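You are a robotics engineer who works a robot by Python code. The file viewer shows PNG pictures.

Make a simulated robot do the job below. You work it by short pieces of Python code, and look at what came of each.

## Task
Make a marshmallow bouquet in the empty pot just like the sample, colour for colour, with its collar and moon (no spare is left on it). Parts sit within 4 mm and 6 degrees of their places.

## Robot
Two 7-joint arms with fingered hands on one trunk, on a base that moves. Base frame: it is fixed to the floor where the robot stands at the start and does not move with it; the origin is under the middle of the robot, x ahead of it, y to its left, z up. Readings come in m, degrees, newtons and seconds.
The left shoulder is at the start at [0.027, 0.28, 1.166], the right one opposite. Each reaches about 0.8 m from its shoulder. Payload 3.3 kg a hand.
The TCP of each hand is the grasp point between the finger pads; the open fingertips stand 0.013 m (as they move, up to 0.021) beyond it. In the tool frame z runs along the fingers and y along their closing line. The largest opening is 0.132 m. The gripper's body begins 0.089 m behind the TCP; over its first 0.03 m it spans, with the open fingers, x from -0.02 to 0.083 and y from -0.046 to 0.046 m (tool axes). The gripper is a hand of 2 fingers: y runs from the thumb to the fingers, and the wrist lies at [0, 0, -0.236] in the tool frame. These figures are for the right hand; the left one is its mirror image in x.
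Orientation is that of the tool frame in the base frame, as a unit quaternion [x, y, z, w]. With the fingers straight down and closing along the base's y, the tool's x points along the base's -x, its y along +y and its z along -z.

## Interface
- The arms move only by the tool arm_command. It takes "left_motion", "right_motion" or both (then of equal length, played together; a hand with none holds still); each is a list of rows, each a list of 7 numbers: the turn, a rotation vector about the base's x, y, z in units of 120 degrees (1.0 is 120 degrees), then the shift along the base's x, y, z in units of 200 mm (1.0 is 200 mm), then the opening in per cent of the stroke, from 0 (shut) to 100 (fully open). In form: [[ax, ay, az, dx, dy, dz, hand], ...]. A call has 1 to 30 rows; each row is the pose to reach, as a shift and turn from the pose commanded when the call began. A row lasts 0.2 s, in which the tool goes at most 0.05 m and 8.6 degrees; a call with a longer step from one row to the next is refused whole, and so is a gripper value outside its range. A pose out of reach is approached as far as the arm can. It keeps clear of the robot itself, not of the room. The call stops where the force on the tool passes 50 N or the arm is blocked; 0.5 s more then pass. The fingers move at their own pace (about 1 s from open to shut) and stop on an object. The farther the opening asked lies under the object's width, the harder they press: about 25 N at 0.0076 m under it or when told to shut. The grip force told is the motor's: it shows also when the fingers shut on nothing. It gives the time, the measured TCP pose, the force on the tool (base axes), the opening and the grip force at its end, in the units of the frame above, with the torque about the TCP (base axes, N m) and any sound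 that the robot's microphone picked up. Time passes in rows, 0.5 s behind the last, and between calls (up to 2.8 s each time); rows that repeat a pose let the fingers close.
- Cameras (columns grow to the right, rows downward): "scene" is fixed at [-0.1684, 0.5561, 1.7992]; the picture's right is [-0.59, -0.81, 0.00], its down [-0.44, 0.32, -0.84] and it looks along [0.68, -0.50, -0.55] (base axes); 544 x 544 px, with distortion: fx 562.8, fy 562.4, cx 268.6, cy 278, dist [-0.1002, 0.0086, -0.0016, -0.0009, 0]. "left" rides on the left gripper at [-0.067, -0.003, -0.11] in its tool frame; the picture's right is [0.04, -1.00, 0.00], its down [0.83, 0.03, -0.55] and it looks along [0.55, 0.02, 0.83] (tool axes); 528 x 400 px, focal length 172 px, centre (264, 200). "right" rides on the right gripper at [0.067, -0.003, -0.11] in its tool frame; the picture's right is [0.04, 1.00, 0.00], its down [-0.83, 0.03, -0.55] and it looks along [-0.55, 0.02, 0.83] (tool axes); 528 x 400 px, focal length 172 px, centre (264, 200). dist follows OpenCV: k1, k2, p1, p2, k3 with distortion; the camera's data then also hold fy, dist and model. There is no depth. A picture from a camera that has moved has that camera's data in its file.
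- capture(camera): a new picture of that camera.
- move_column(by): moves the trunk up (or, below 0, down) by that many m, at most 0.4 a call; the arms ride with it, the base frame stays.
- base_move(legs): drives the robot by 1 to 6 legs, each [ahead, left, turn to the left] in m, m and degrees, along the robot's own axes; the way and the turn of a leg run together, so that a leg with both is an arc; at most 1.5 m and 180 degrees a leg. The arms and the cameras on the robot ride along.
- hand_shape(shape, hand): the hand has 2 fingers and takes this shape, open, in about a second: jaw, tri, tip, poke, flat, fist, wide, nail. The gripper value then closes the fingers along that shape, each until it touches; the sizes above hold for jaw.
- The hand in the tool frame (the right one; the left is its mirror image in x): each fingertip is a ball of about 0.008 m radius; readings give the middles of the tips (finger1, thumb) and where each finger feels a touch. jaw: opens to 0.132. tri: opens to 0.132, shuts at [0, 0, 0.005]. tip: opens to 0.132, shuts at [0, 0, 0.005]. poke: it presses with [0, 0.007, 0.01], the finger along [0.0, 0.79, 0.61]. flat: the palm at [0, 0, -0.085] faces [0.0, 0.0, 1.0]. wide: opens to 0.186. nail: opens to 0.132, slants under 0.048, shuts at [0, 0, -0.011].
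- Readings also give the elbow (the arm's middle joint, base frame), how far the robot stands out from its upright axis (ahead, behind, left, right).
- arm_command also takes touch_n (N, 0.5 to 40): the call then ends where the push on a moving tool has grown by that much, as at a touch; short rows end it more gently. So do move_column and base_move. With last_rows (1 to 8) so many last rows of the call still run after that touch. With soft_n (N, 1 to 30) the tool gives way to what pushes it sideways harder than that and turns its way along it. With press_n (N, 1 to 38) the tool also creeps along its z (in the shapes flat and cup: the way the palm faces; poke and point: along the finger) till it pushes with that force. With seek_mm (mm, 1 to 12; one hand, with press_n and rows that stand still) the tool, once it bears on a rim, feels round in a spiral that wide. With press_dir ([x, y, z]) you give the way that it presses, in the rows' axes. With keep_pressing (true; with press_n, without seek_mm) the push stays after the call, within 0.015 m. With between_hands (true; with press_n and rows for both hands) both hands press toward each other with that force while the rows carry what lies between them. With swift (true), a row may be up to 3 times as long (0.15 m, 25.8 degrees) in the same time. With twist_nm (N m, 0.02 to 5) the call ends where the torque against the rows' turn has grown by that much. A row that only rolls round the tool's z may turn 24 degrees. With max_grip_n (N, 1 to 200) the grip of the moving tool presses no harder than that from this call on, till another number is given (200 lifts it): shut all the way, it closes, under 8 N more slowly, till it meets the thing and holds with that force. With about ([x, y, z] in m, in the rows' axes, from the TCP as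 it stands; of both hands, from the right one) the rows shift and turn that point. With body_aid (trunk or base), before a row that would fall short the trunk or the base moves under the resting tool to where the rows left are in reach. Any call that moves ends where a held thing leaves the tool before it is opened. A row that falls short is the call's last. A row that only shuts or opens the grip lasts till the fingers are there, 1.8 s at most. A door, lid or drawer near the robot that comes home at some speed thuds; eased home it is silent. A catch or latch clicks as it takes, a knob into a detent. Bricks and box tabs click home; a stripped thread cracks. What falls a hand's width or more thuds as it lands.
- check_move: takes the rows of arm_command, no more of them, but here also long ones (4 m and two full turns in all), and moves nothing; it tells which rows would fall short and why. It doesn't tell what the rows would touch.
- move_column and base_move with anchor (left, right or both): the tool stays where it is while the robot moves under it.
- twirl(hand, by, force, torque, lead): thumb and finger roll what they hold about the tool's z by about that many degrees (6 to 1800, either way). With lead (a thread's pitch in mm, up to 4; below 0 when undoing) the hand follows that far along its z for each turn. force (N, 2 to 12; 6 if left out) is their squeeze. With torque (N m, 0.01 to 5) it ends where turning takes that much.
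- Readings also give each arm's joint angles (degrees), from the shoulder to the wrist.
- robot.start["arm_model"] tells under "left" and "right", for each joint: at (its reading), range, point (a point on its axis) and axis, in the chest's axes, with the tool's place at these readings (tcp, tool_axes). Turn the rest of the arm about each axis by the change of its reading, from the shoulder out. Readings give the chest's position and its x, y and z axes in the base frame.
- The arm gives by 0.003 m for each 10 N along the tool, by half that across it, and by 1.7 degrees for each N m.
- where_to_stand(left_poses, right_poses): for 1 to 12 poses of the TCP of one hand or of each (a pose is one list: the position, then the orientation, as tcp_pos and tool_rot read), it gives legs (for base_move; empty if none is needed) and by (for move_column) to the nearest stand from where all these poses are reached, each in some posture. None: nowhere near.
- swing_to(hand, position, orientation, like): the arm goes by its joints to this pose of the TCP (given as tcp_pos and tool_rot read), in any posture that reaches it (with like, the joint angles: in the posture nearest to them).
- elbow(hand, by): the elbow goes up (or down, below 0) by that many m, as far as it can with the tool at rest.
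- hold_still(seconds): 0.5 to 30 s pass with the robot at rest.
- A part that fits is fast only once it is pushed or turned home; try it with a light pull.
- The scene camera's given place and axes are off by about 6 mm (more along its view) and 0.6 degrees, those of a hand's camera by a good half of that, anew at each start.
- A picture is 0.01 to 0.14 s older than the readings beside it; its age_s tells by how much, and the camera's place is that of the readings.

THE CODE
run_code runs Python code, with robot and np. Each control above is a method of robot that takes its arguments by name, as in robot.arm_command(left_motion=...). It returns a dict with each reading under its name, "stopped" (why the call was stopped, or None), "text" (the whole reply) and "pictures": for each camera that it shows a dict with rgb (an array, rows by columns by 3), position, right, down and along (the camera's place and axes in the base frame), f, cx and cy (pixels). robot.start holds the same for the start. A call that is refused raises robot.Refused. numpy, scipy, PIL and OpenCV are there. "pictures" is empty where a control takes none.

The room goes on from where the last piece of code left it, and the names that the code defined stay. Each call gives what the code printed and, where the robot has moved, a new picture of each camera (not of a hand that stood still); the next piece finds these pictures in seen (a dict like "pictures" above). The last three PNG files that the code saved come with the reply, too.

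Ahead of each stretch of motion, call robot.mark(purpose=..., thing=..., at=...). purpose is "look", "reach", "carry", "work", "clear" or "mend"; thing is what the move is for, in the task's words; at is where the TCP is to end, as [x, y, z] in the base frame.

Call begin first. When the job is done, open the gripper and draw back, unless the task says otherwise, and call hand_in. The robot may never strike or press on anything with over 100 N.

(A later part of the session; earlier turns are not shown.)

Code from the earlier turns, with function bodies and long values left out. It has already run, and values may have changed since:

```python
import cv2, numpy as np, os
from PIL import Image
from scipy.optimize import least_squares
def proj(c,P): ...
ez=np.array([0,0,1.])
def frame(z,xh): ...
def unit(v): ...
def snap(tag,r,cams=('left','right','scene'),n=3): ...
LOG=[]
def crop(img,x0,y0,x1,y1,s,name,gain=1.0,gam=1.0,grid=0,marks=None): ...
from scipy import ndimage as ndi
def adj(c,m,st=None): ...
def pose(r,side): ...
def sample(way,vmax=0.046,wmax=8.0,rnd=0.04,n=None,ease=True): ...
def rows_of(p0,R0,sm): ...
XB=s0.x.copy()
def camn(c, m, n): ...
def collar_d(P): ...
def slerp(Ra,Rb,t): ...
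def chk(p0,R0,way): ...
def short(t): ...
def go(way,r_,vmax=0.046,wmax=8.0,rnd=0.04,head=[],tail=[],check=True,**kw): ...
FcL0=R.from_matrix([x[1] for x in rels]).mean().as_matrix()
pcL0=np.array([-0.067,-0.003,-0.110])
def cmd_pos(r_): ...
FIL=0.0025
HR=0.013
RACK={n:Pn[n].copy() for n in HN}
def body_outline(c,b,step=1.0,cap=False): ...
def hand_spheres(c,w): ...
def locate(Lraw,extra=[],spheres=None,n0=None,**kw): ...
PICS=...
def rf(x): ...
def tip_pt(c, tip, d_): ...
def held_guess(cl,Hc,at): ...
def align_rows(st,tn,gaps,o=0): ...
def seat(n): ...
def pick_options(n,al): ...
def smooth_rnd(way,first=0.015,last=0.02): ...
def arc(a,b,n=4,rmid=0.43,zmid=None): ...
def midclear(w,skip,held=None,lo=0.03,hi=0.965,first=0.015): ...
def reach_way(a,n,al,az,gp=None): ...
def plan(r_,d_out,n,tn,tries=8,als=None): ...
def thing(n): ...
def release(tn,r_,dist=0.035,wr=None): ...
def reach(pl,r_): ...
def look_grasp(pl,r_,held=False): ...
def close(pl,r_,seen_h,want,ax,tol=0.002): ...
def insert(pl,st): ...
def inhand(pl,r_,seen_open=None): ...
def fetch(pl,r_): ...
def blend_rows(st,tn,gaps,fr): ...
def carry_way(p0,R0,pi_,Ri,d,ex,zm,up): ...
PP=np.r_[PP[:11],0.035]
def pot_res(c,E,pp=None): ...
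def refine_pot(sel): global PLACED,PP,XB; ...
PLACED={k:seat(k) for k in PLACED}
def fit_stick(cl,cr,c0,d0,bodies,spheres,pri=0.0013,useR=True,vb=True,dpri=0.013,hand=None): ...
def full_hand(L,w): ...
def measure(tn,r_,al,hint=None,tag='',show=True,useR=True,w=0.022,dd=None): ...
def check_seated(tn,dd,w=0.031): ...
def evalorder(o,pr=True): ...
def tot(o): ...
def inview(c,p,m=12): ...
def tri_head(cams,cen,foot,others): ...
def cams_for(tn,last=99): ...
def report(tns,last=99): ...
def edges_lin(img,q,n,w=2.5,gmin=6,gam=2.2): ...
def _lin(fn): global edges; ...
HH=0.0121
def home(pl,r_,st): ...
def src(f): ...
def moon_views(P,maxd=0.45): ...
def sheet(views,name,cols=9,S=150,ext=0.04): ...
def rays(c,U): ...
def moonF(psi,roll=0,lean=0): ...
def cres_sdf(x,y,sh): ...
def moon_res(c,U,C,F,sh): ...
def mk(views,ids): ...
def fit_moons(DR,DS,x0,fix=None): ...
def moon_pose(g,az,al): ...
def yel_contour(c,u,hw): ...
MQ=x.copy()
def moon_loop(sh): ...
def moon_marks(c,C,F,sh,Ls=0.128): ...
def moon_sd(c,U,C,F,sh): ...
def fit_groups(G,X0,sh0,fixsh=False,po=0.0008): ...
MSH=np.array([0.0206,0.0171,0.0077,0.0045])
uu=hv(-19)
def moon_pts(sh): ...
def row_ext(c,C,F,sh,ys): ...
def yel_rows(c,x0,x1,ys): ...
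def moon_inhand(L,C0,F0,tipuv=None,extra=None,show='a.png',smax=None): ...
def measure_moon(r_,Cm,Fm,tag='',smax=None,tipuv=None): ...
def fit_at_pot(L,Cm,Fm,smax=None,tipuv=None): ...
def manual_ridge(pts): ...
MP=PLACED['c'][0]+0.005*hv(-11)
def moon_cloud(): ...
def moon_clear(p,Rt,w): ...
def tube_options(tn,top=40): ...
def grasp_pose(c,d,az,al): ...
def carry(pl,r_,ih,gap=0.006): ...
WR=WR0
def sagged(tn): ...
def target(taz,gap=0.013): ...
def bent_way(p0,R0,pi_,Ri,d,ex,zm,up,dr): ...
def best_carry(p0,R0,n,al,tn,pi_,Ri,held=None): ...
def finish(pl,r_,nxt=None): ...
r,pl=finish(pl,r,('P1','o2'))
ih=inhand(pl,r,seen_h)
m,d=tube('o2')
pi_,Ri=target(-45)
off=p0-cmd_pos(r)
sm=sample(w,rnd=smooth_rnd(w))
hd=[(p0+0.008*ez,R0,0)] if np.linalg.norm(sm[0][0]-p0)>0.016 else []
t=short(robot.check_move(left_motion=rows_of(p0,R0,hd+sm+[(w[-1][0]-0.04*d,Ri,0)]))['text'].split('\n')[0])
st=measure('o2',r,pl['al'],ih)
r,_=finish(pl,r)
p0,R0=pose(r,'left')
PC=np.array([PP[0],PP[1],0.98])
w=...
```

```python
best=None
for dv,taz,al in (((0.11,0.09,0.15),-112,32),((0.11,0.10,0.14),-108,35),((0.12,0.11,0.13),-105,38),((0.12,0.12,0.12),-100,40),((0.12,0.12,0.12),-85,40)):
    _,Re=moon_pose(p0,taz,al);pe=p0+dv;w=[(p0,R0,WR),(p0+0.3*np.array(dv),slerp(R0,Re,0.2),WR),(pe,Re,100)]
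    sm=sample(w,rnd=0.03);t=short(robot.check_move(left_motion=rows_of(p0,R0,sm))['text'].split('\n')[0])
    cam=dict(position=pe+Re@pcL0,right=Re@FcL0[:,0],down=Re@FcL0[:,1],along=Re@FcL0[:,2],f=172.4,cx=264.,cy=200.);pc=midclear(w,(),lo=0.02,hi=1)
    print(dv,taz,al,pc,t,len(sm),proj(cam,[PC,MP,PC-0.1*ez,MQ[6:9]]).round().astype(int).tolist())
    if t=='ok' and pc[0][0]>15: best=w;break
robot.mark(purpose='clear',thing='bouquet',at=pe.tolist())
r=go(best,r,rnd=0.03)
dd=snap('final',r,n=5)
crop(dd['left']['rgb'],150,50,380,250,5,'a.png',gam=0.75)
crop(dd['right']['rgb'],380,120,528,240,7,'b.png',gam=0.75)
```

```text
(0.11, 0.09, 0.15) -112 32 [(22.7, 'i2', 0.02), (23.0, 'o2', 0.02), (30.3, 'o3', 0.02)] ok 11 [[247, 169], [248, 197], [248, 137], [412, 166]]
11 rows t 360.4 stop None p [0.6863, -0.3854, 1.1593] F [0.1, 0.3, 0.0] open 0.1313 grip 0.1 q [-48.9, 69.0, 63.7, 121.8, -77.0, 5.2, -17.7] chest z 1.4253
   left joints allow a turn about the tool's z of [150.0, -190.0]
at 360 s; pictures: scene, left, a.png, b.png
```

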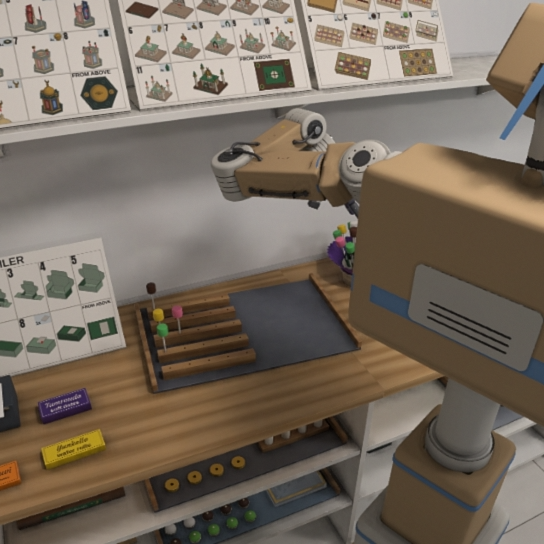

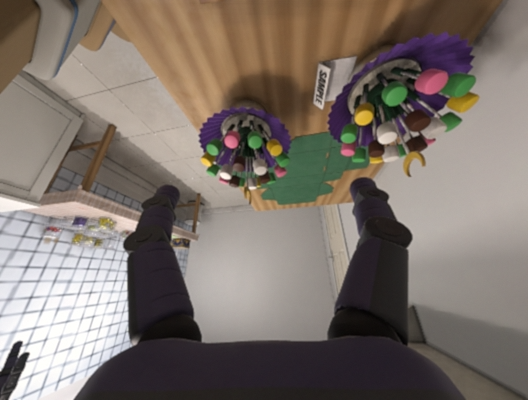

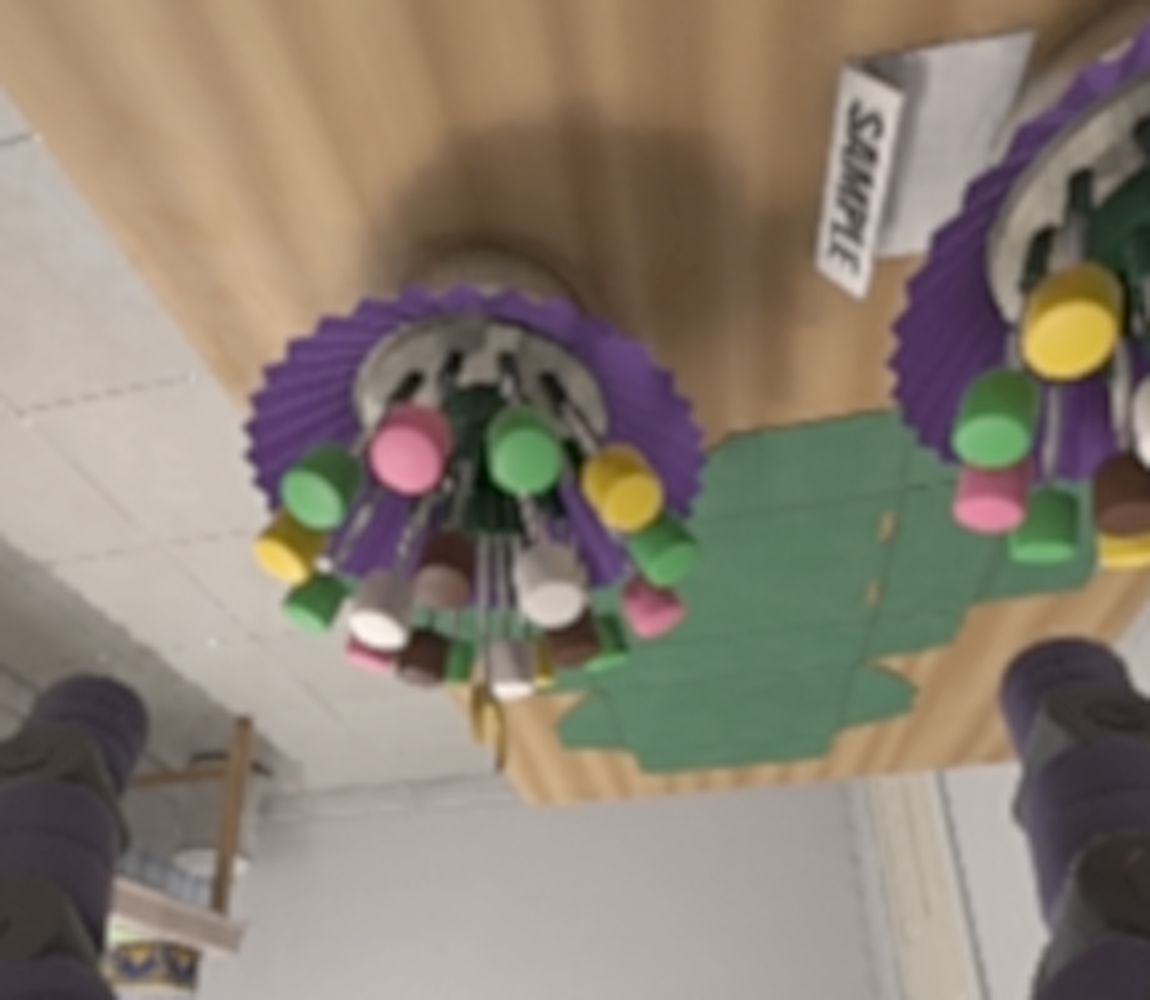

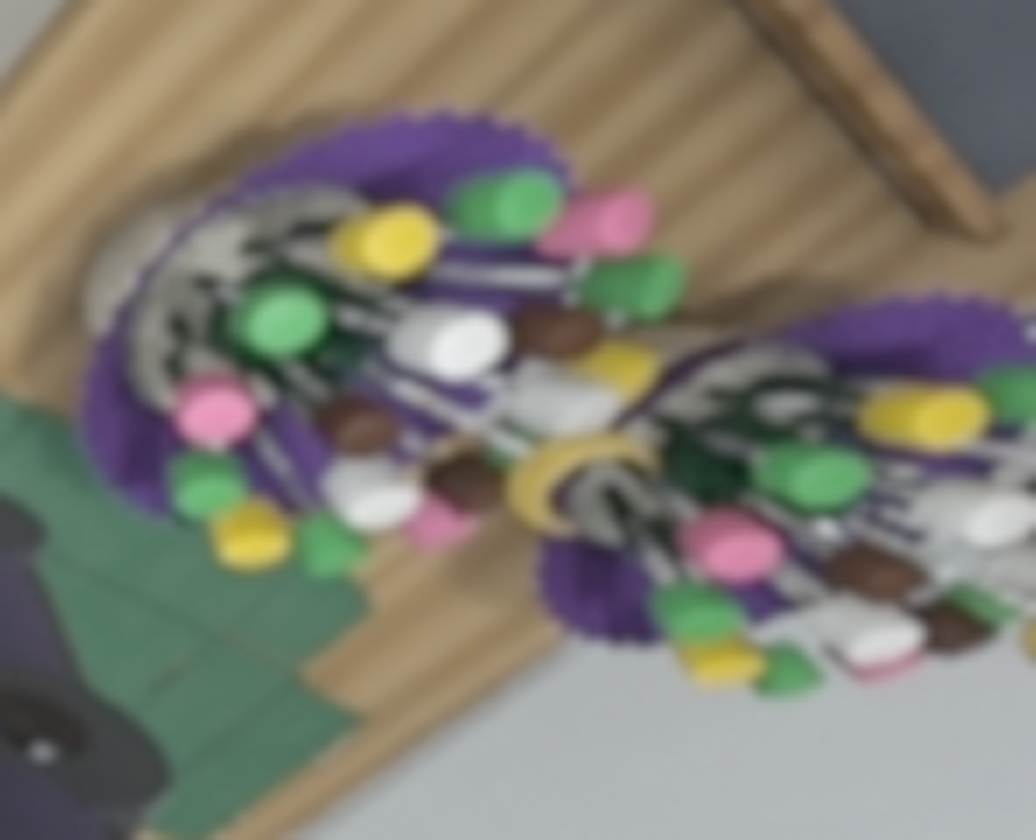

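```python
L=dd['left'];sp=hand_spheres(L,0.131);n,E=locate(L,[],sp);cl=camn(L,XB[6:12],n);print('n',(n*1000).round(1),r['left_elbow'],np.array(r['left_elbow'])@uu)
PICS.append(dict(L=L,ex=[],sp=sp,collar=True,pl=dict(PLACED),n=n))
rep=report(['o%d'%k for k in range(12)]+['i%d'%k for k in range(0,12,2)],last=14)
mk_=[(body_outline(cl,(c_,d_,HR,HH,FIL))[1],(255,0,0),'l') for k,(c_,d_) in PLACED.items() if k!='c']+moon_marks(cl,MP,moonF(np.radians(77)),MSH,0.1)
crop(L['rgb'],190,95,300,215,9,'a.png',gam=0.7,marks=mk_)
# colours at the seats of pot and sample
VP=[v for v in moon_views(MP,0.6) if v[0]>83];sheet(VP,'b.png',ext=0.05);print([(v[0],LOG[v[0]]['tag']) for v in VP])
```

```text
n [-0.   0.   0.  -0.1  0.   0. ] [0.7218, -0.0397, 1.3642] 0.695400363599536
o0 views 6 r 86.7 z 972.0 off: along 0.9 out 4.0 side 0.7 bias 0.21
o1 views 6 r 86.4 z 972.4 off: along 1.2 out 3.6 side 1.9 bias 0.02
o2 views 2 r 87.0 z 972.8 off: along 1.8 out 4.0 side 0.4 bias 0.09
o3 views 4 r 85.6 z 971.8 off: along 0.4 out 3.1 side -1.0 bias 0.34
o4 views 6 r 86.1 z 972.0 off: along 0.8 out 3.5 side -0.5 bias 0.37
o5 views 12 r 86.0 z 971.7 off: along 0.4 out 3.5 side -0.2 bias -0.01
o6 views 7 r 86.4 z 971.4 off: along 0.3 out 4.0 side -0.3 bias -0.01
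o7 views 5 r 84.7 z 972.4 off: along 0.6 out 2.1 side -0.7 bias 0.05
o8 views 2 r 85.5 z 971.3 off: along -0.1 out 3.2 side 0.2 bias -0.02
o9 views 5 r 86.3 z 971.5 off: along 0.4 out 3.8 side -0.3 bias 0.08
o10 views 10 r 85.7 z 971.7 off: along 0.3 out 3.3 side -0.6 bias 0.23
o11 views 11 r 86.0 z 971.9 off: along 0.6 out 3.4 side -0.2 bias 0.19
i0 views 8 r 44.2 z 998.7 off: along 0.1 out 5.0 side 0.5 bias 0.24
i2 views 12 r 43.3 z 999.0 off: along 0.2 out 4.0 side 1.0 bias 0.14
i4 views 13 r 44.0 z 998.9 off: along 0.2 out 4.7 side -0.1 bias 0.38
i6 views 8 r 43.0 z 999.4 off: along 0.6 out 3.6 side 0.5 bias 0.04
i8 views 7 r 44.3 z 998.4 off: along -0.2 out 5.2 side -0.0 bias 0.17
i10 views 4 r 43.5 z 998.4 off: along -0.4 out 4.4 side 0.4 bias 0.01
[(84, ' moon'), (85, 'in moon'), (86, 'released moon'), (89, ' i2'), (90, 'in i2'), (91, 'released i2'), (94, ' o0'), (95, ' o0'), (96, 'in o0'), (97, 'released o0'), (100, ' o1'), (101, 'in o1'), (102, 'released o1'), (105, ' o4'), (106, 'in o4'), (107, 'released o4'), (110, ' o3'), (111, 'in o3'), (112, 'released o3'), (115, ' o2'), (116, ' o2'), (117, 'in o2'), (118, 'released o2'), (119, 'final')]
at 360 s; pictures: a.png, b.png
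```

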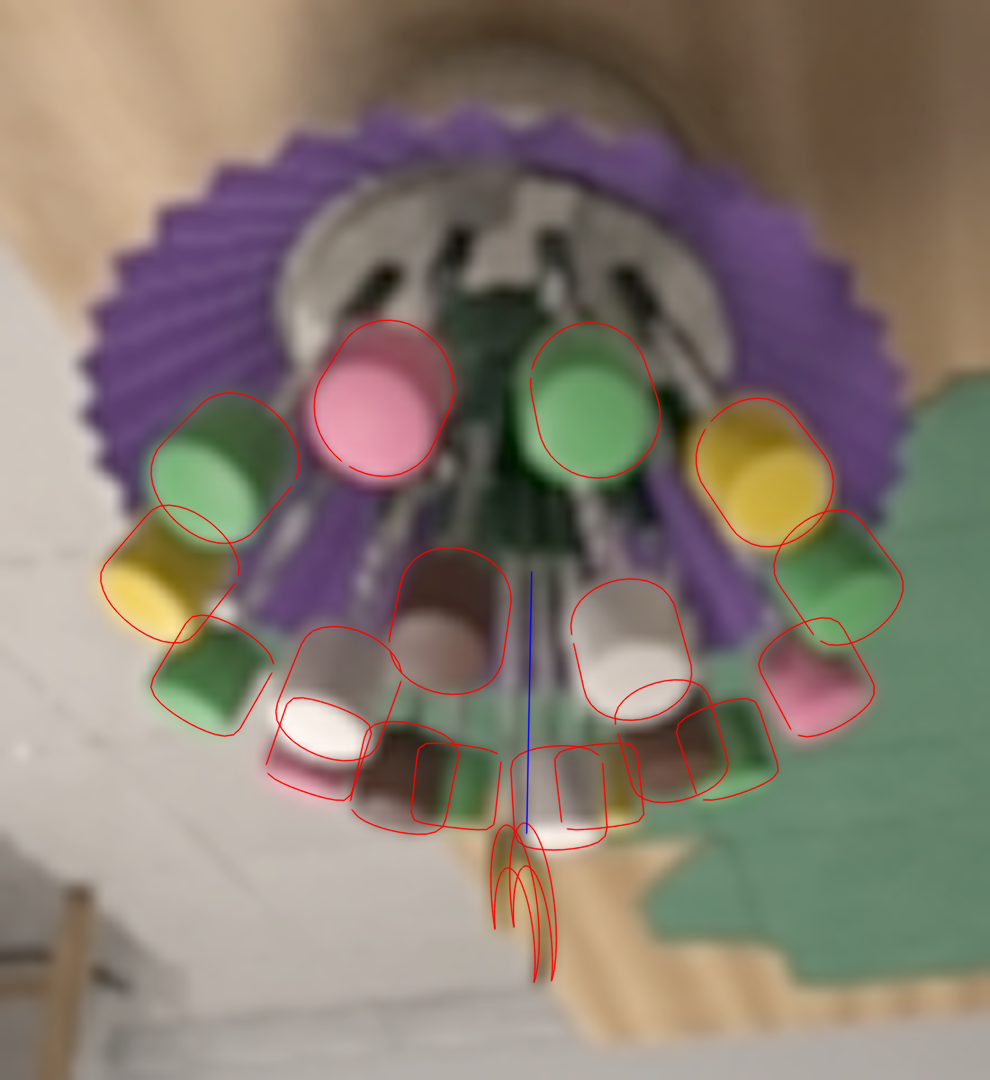

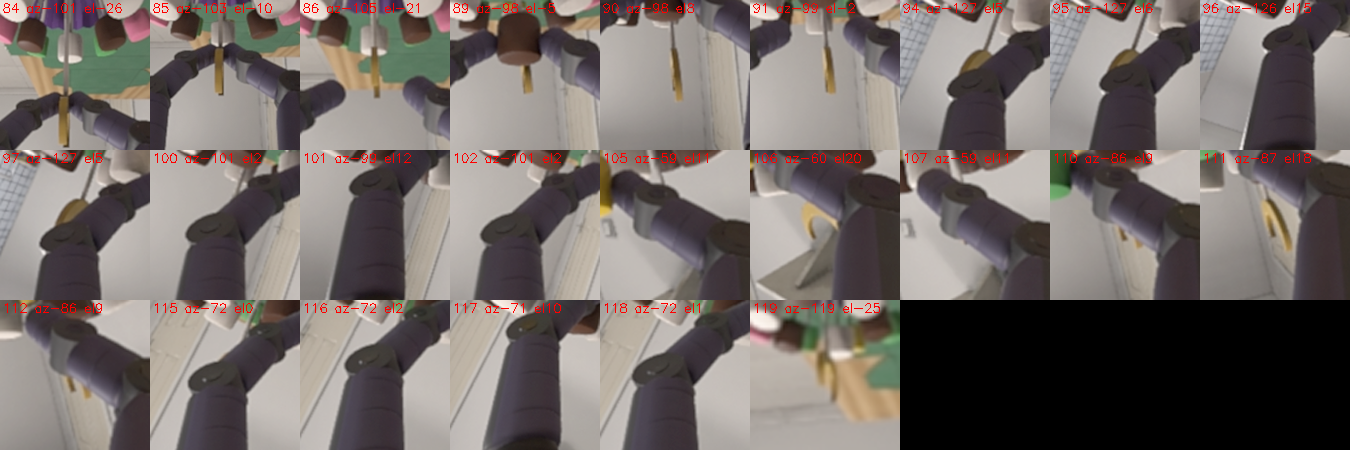

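```python
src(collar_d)
def purple_edge(c,ctr,z0):
    im=c['rgb'].astype(float);M=((im[...,2]>im[...,1]*1.3)&(im[...,0]>im[...,1]*1.12)&(im[...,2]>im[...,0]*0.98)&(im[...,2]>45)).astype(np.uint8);out=[]
    for a in np.radians(np.arange(0,360,1.5)):
        rr=np.arange(0.09,0.14,0.0004);P=np.c_[ctr[0]+rr*np.cos(a),ctr[1]+rr*np.sin(a),np.full(len(rr),z0)];u=proj(c,P)
        if (u[:,0].min()<1)or(u[:,0].max()>526)or(u[:,1].min()<1)or(u[:,1].max()>398): continue
        v=ndi.map_coordinates(M.astype(float),u[:,::-1].T,order=1)>0.5
        if v[:12].all() and not v[-12:].any():
            j=np.where(v)[0][-1]
            if v[:j].mean()>0.95: out.append(u[j])
    return np.array(out)
def collar_fit(cams,ctr,z0):
    D=[(c,purple_edge(c,ctr,z0)) for c in cams];D=[(c,U) for c,U in D if len(U)>10]
    def f(x):
        o=[]
        for c,U in D:
            d_=rays(c,U);nn=unit(np.array([x[4],x[5],1]));C=np.array([x[0],x[1],x[2]]);t=((C-c['position'])@nn)/(d_@nn);P=c['position']+t[:,None]*d_;o.append(np.linalg.norm(P-C,axis=1)-x[3])
        return np.concatenate(o)*1000
    q=least_squares(f,[ctr[0],ctr[1],z0,0.112,0,0],loss='soft_l1',x_scale=[.001]*4+[.01]*2);x=q.x
    print(len(D),'views',len(q.fun),'pts: centre off',((x[:2]-ctr[:2])*1000).round(1),'z %.1f r %.1f'%(x[2]*1000,x[3]*1000),'tilt',np.degrees(x[4:]).round(1),'mad %.1f'%np.median(abs(q.fun)))
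cams=[camn(p['L'],XB[6:12],p['n']) for p in PICS[-24:]]
collar_fit(cams,PP[:2],0.905);collar_fit(cams,np.array([0.8624,-0.596]),0.905)
T=[]
for i in (90,111,119):
    c=adj(LOG[i]['left'],XB[6:12]);u=proj(c,MP)[0].astype(int);h=int(0.03*172/((MP-c['position'])@c['along'])*1.3)
    T.append(np.hstack([cv2.resize(crop(c['rgb'],u[0]-h,u[1]-h,u[0]+h,u[1]+h,8,None,gam=0.7,marks=None if a is None else moon_marks(c,MP,moonF(np.radians(a)),MSH,0.05)),(330,330)) for a in (None,72,78,84)]))
Image.fromarray(np.vstack(T)).save('a.png')
```

```text
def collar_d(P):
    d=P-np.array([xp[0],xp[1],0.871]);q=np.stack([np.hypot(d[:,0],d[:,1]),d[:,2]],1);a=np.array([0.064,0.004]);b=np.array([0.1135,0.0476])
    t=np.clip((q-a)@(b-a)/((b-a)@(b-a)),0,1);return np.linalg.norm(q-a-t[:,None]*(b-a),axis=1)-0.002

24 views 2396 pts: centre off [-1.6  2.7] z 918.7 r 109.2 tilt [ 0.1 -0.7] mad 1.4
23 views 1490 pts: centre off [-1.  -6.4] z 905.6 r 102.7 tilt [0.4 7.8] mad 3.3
at 360 s; pictures: a.png
```

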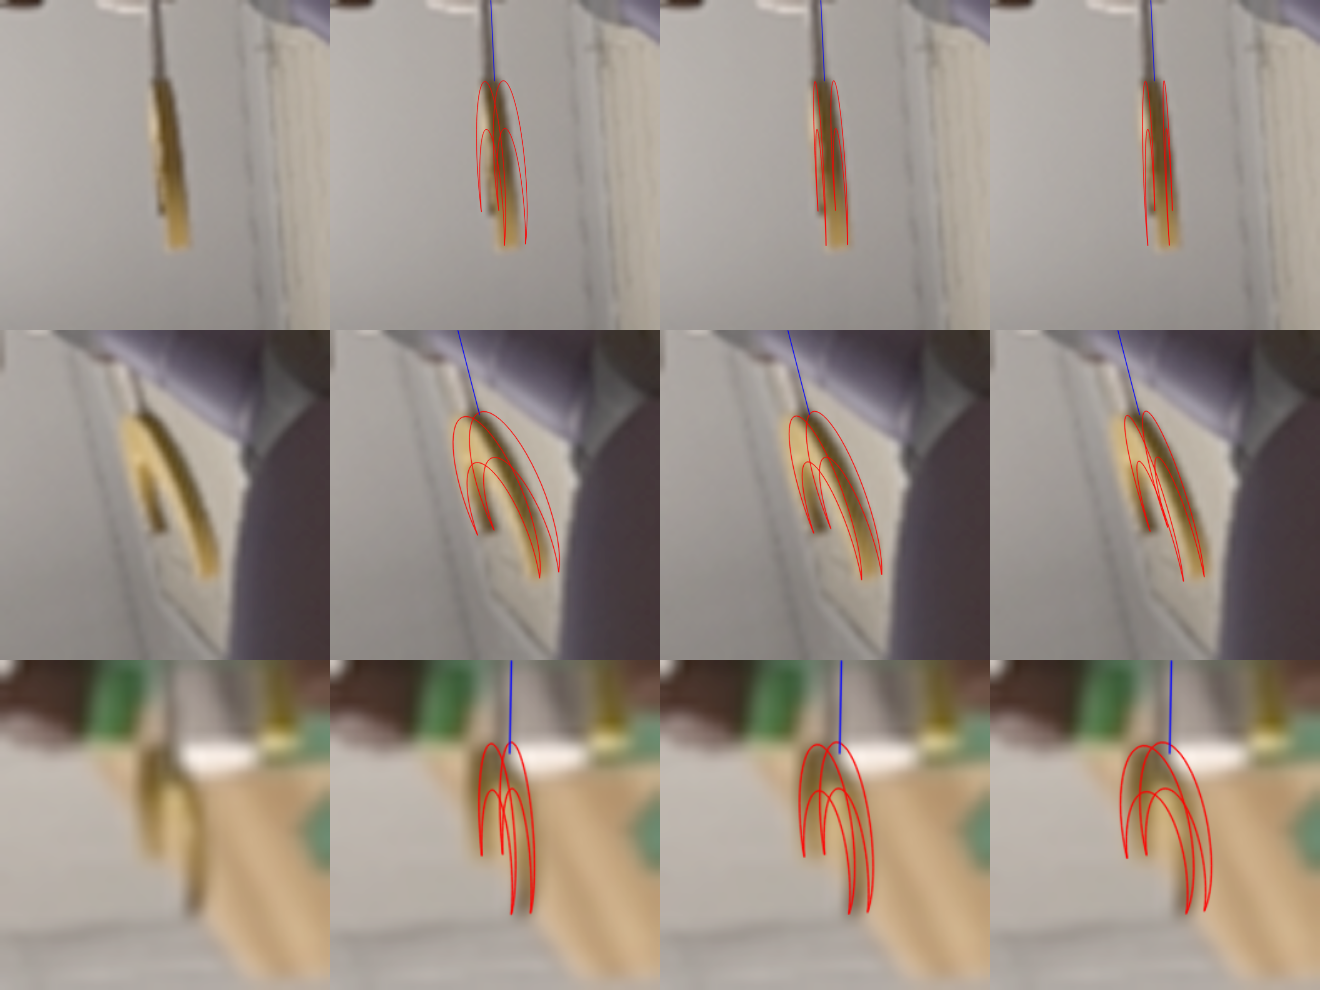

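```python
def purple_edge(c,ctr,z0):
    im=c['rgb'].astype(float);S=(im[...,2]-im[...,1])/(im[...,2]+im[...,1]+20);out=[]
    for a in np.radians(np.arange(0,360,1.5)):
        rr=np.arange(0.097,0.128,0.0002);P=np.c_[ctr[0]+rr*np.cos(a),ctr[1]+rr*np.sin(a),np.full(len(rr),z0)];v_=P[0]-c['position']
        u=proj(c,P)
        if v_@c['along']<0.02 or (u[:,0].min()<1)or(u[:,0].max()>526)or(u[:,1].min()<1)or(u[:,1].max()>398): continue
        nrm=np.array([-np.cos(a)*0.66,-np.sin(a)*0.66,0.75])
        if -unit(v_)@nrm<0.35: continue       # only where the inside of the cone faces the camera
        col=np.stack([ndi.map_coordinates(im[...,k],u[:,::-1].T,order=1) for k in range(3)],1);s=(col[:,2]-col[:,1])/(col[:,2]+col[:,1]+20)
        if s[:15].min()<0.12 or s[-15:].max()>0.03 or col[-15:].std(0).max()>8: continue
        a_,b_=col[:30].mean(0),col[-25:].mean(0);t=(col-a_)@(b_-a_)/((b_-a_)@(b_-a_));j=np.where(t<0.5)[0][-1]
        if (s[:max(j-8,1)]>0.06).all(): out.append(u[j])
    return np.array(out)
allc=[camn(p['L'],XB[6:12],p['n']) for p in PICS if p.get('collar') and 'n' in p];print(len(allc))
h=len(allc)//2
collar_fit(allc[:h],PP[:2],0.918);collar_fit(allc[h:],PP[:2],0.918);collar_fit(allc,PP[:2],0.918)
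c=allc[-1];a=np.linspace(0,2*np.pi,200);mk_=[(proj(c,np.c_[C[0]+0.111*np.cos(a),C[1]+0.111*np.sin(a),0*a+0.9186]),(255,0,0),'l') for C in (PP[:2],(0.8624,-0.596))]+moon_marks(c,np.array([0.863,-0.5965,1.0531]),moonF(np.radians(73.7)),MSH,0.05)
crop(c['rgb'],185,20,490,215,4,'a.png',gam=0.75,marks=mk_)
```

```text
45
22 views 2105 pts: centre off [-1.5  3.2] z 919.2 r 110.4 tilt [0.2 0.9] mad 1.2
23 views 1940 pts: centre off [-1.5  2.5] z 919.3 r 110.0 tilt [0.2 0.3] mad 1.3
45 views 4045 pts: centre off [-1.5  2.3] z 919.3 r 110.1 tilt [0.2 0.4] mad 1.3
at 360 s; pictures: a.png
```

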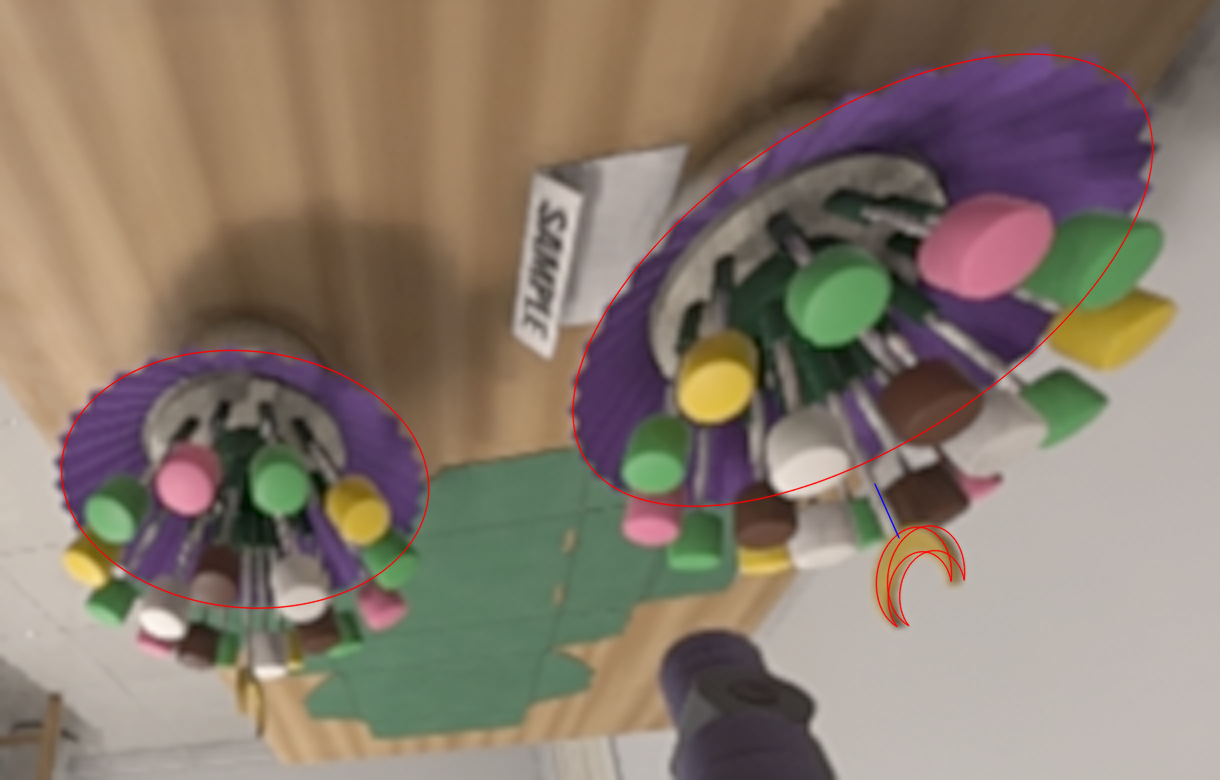

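Request:
hand_in()

```text
Handed in.
```

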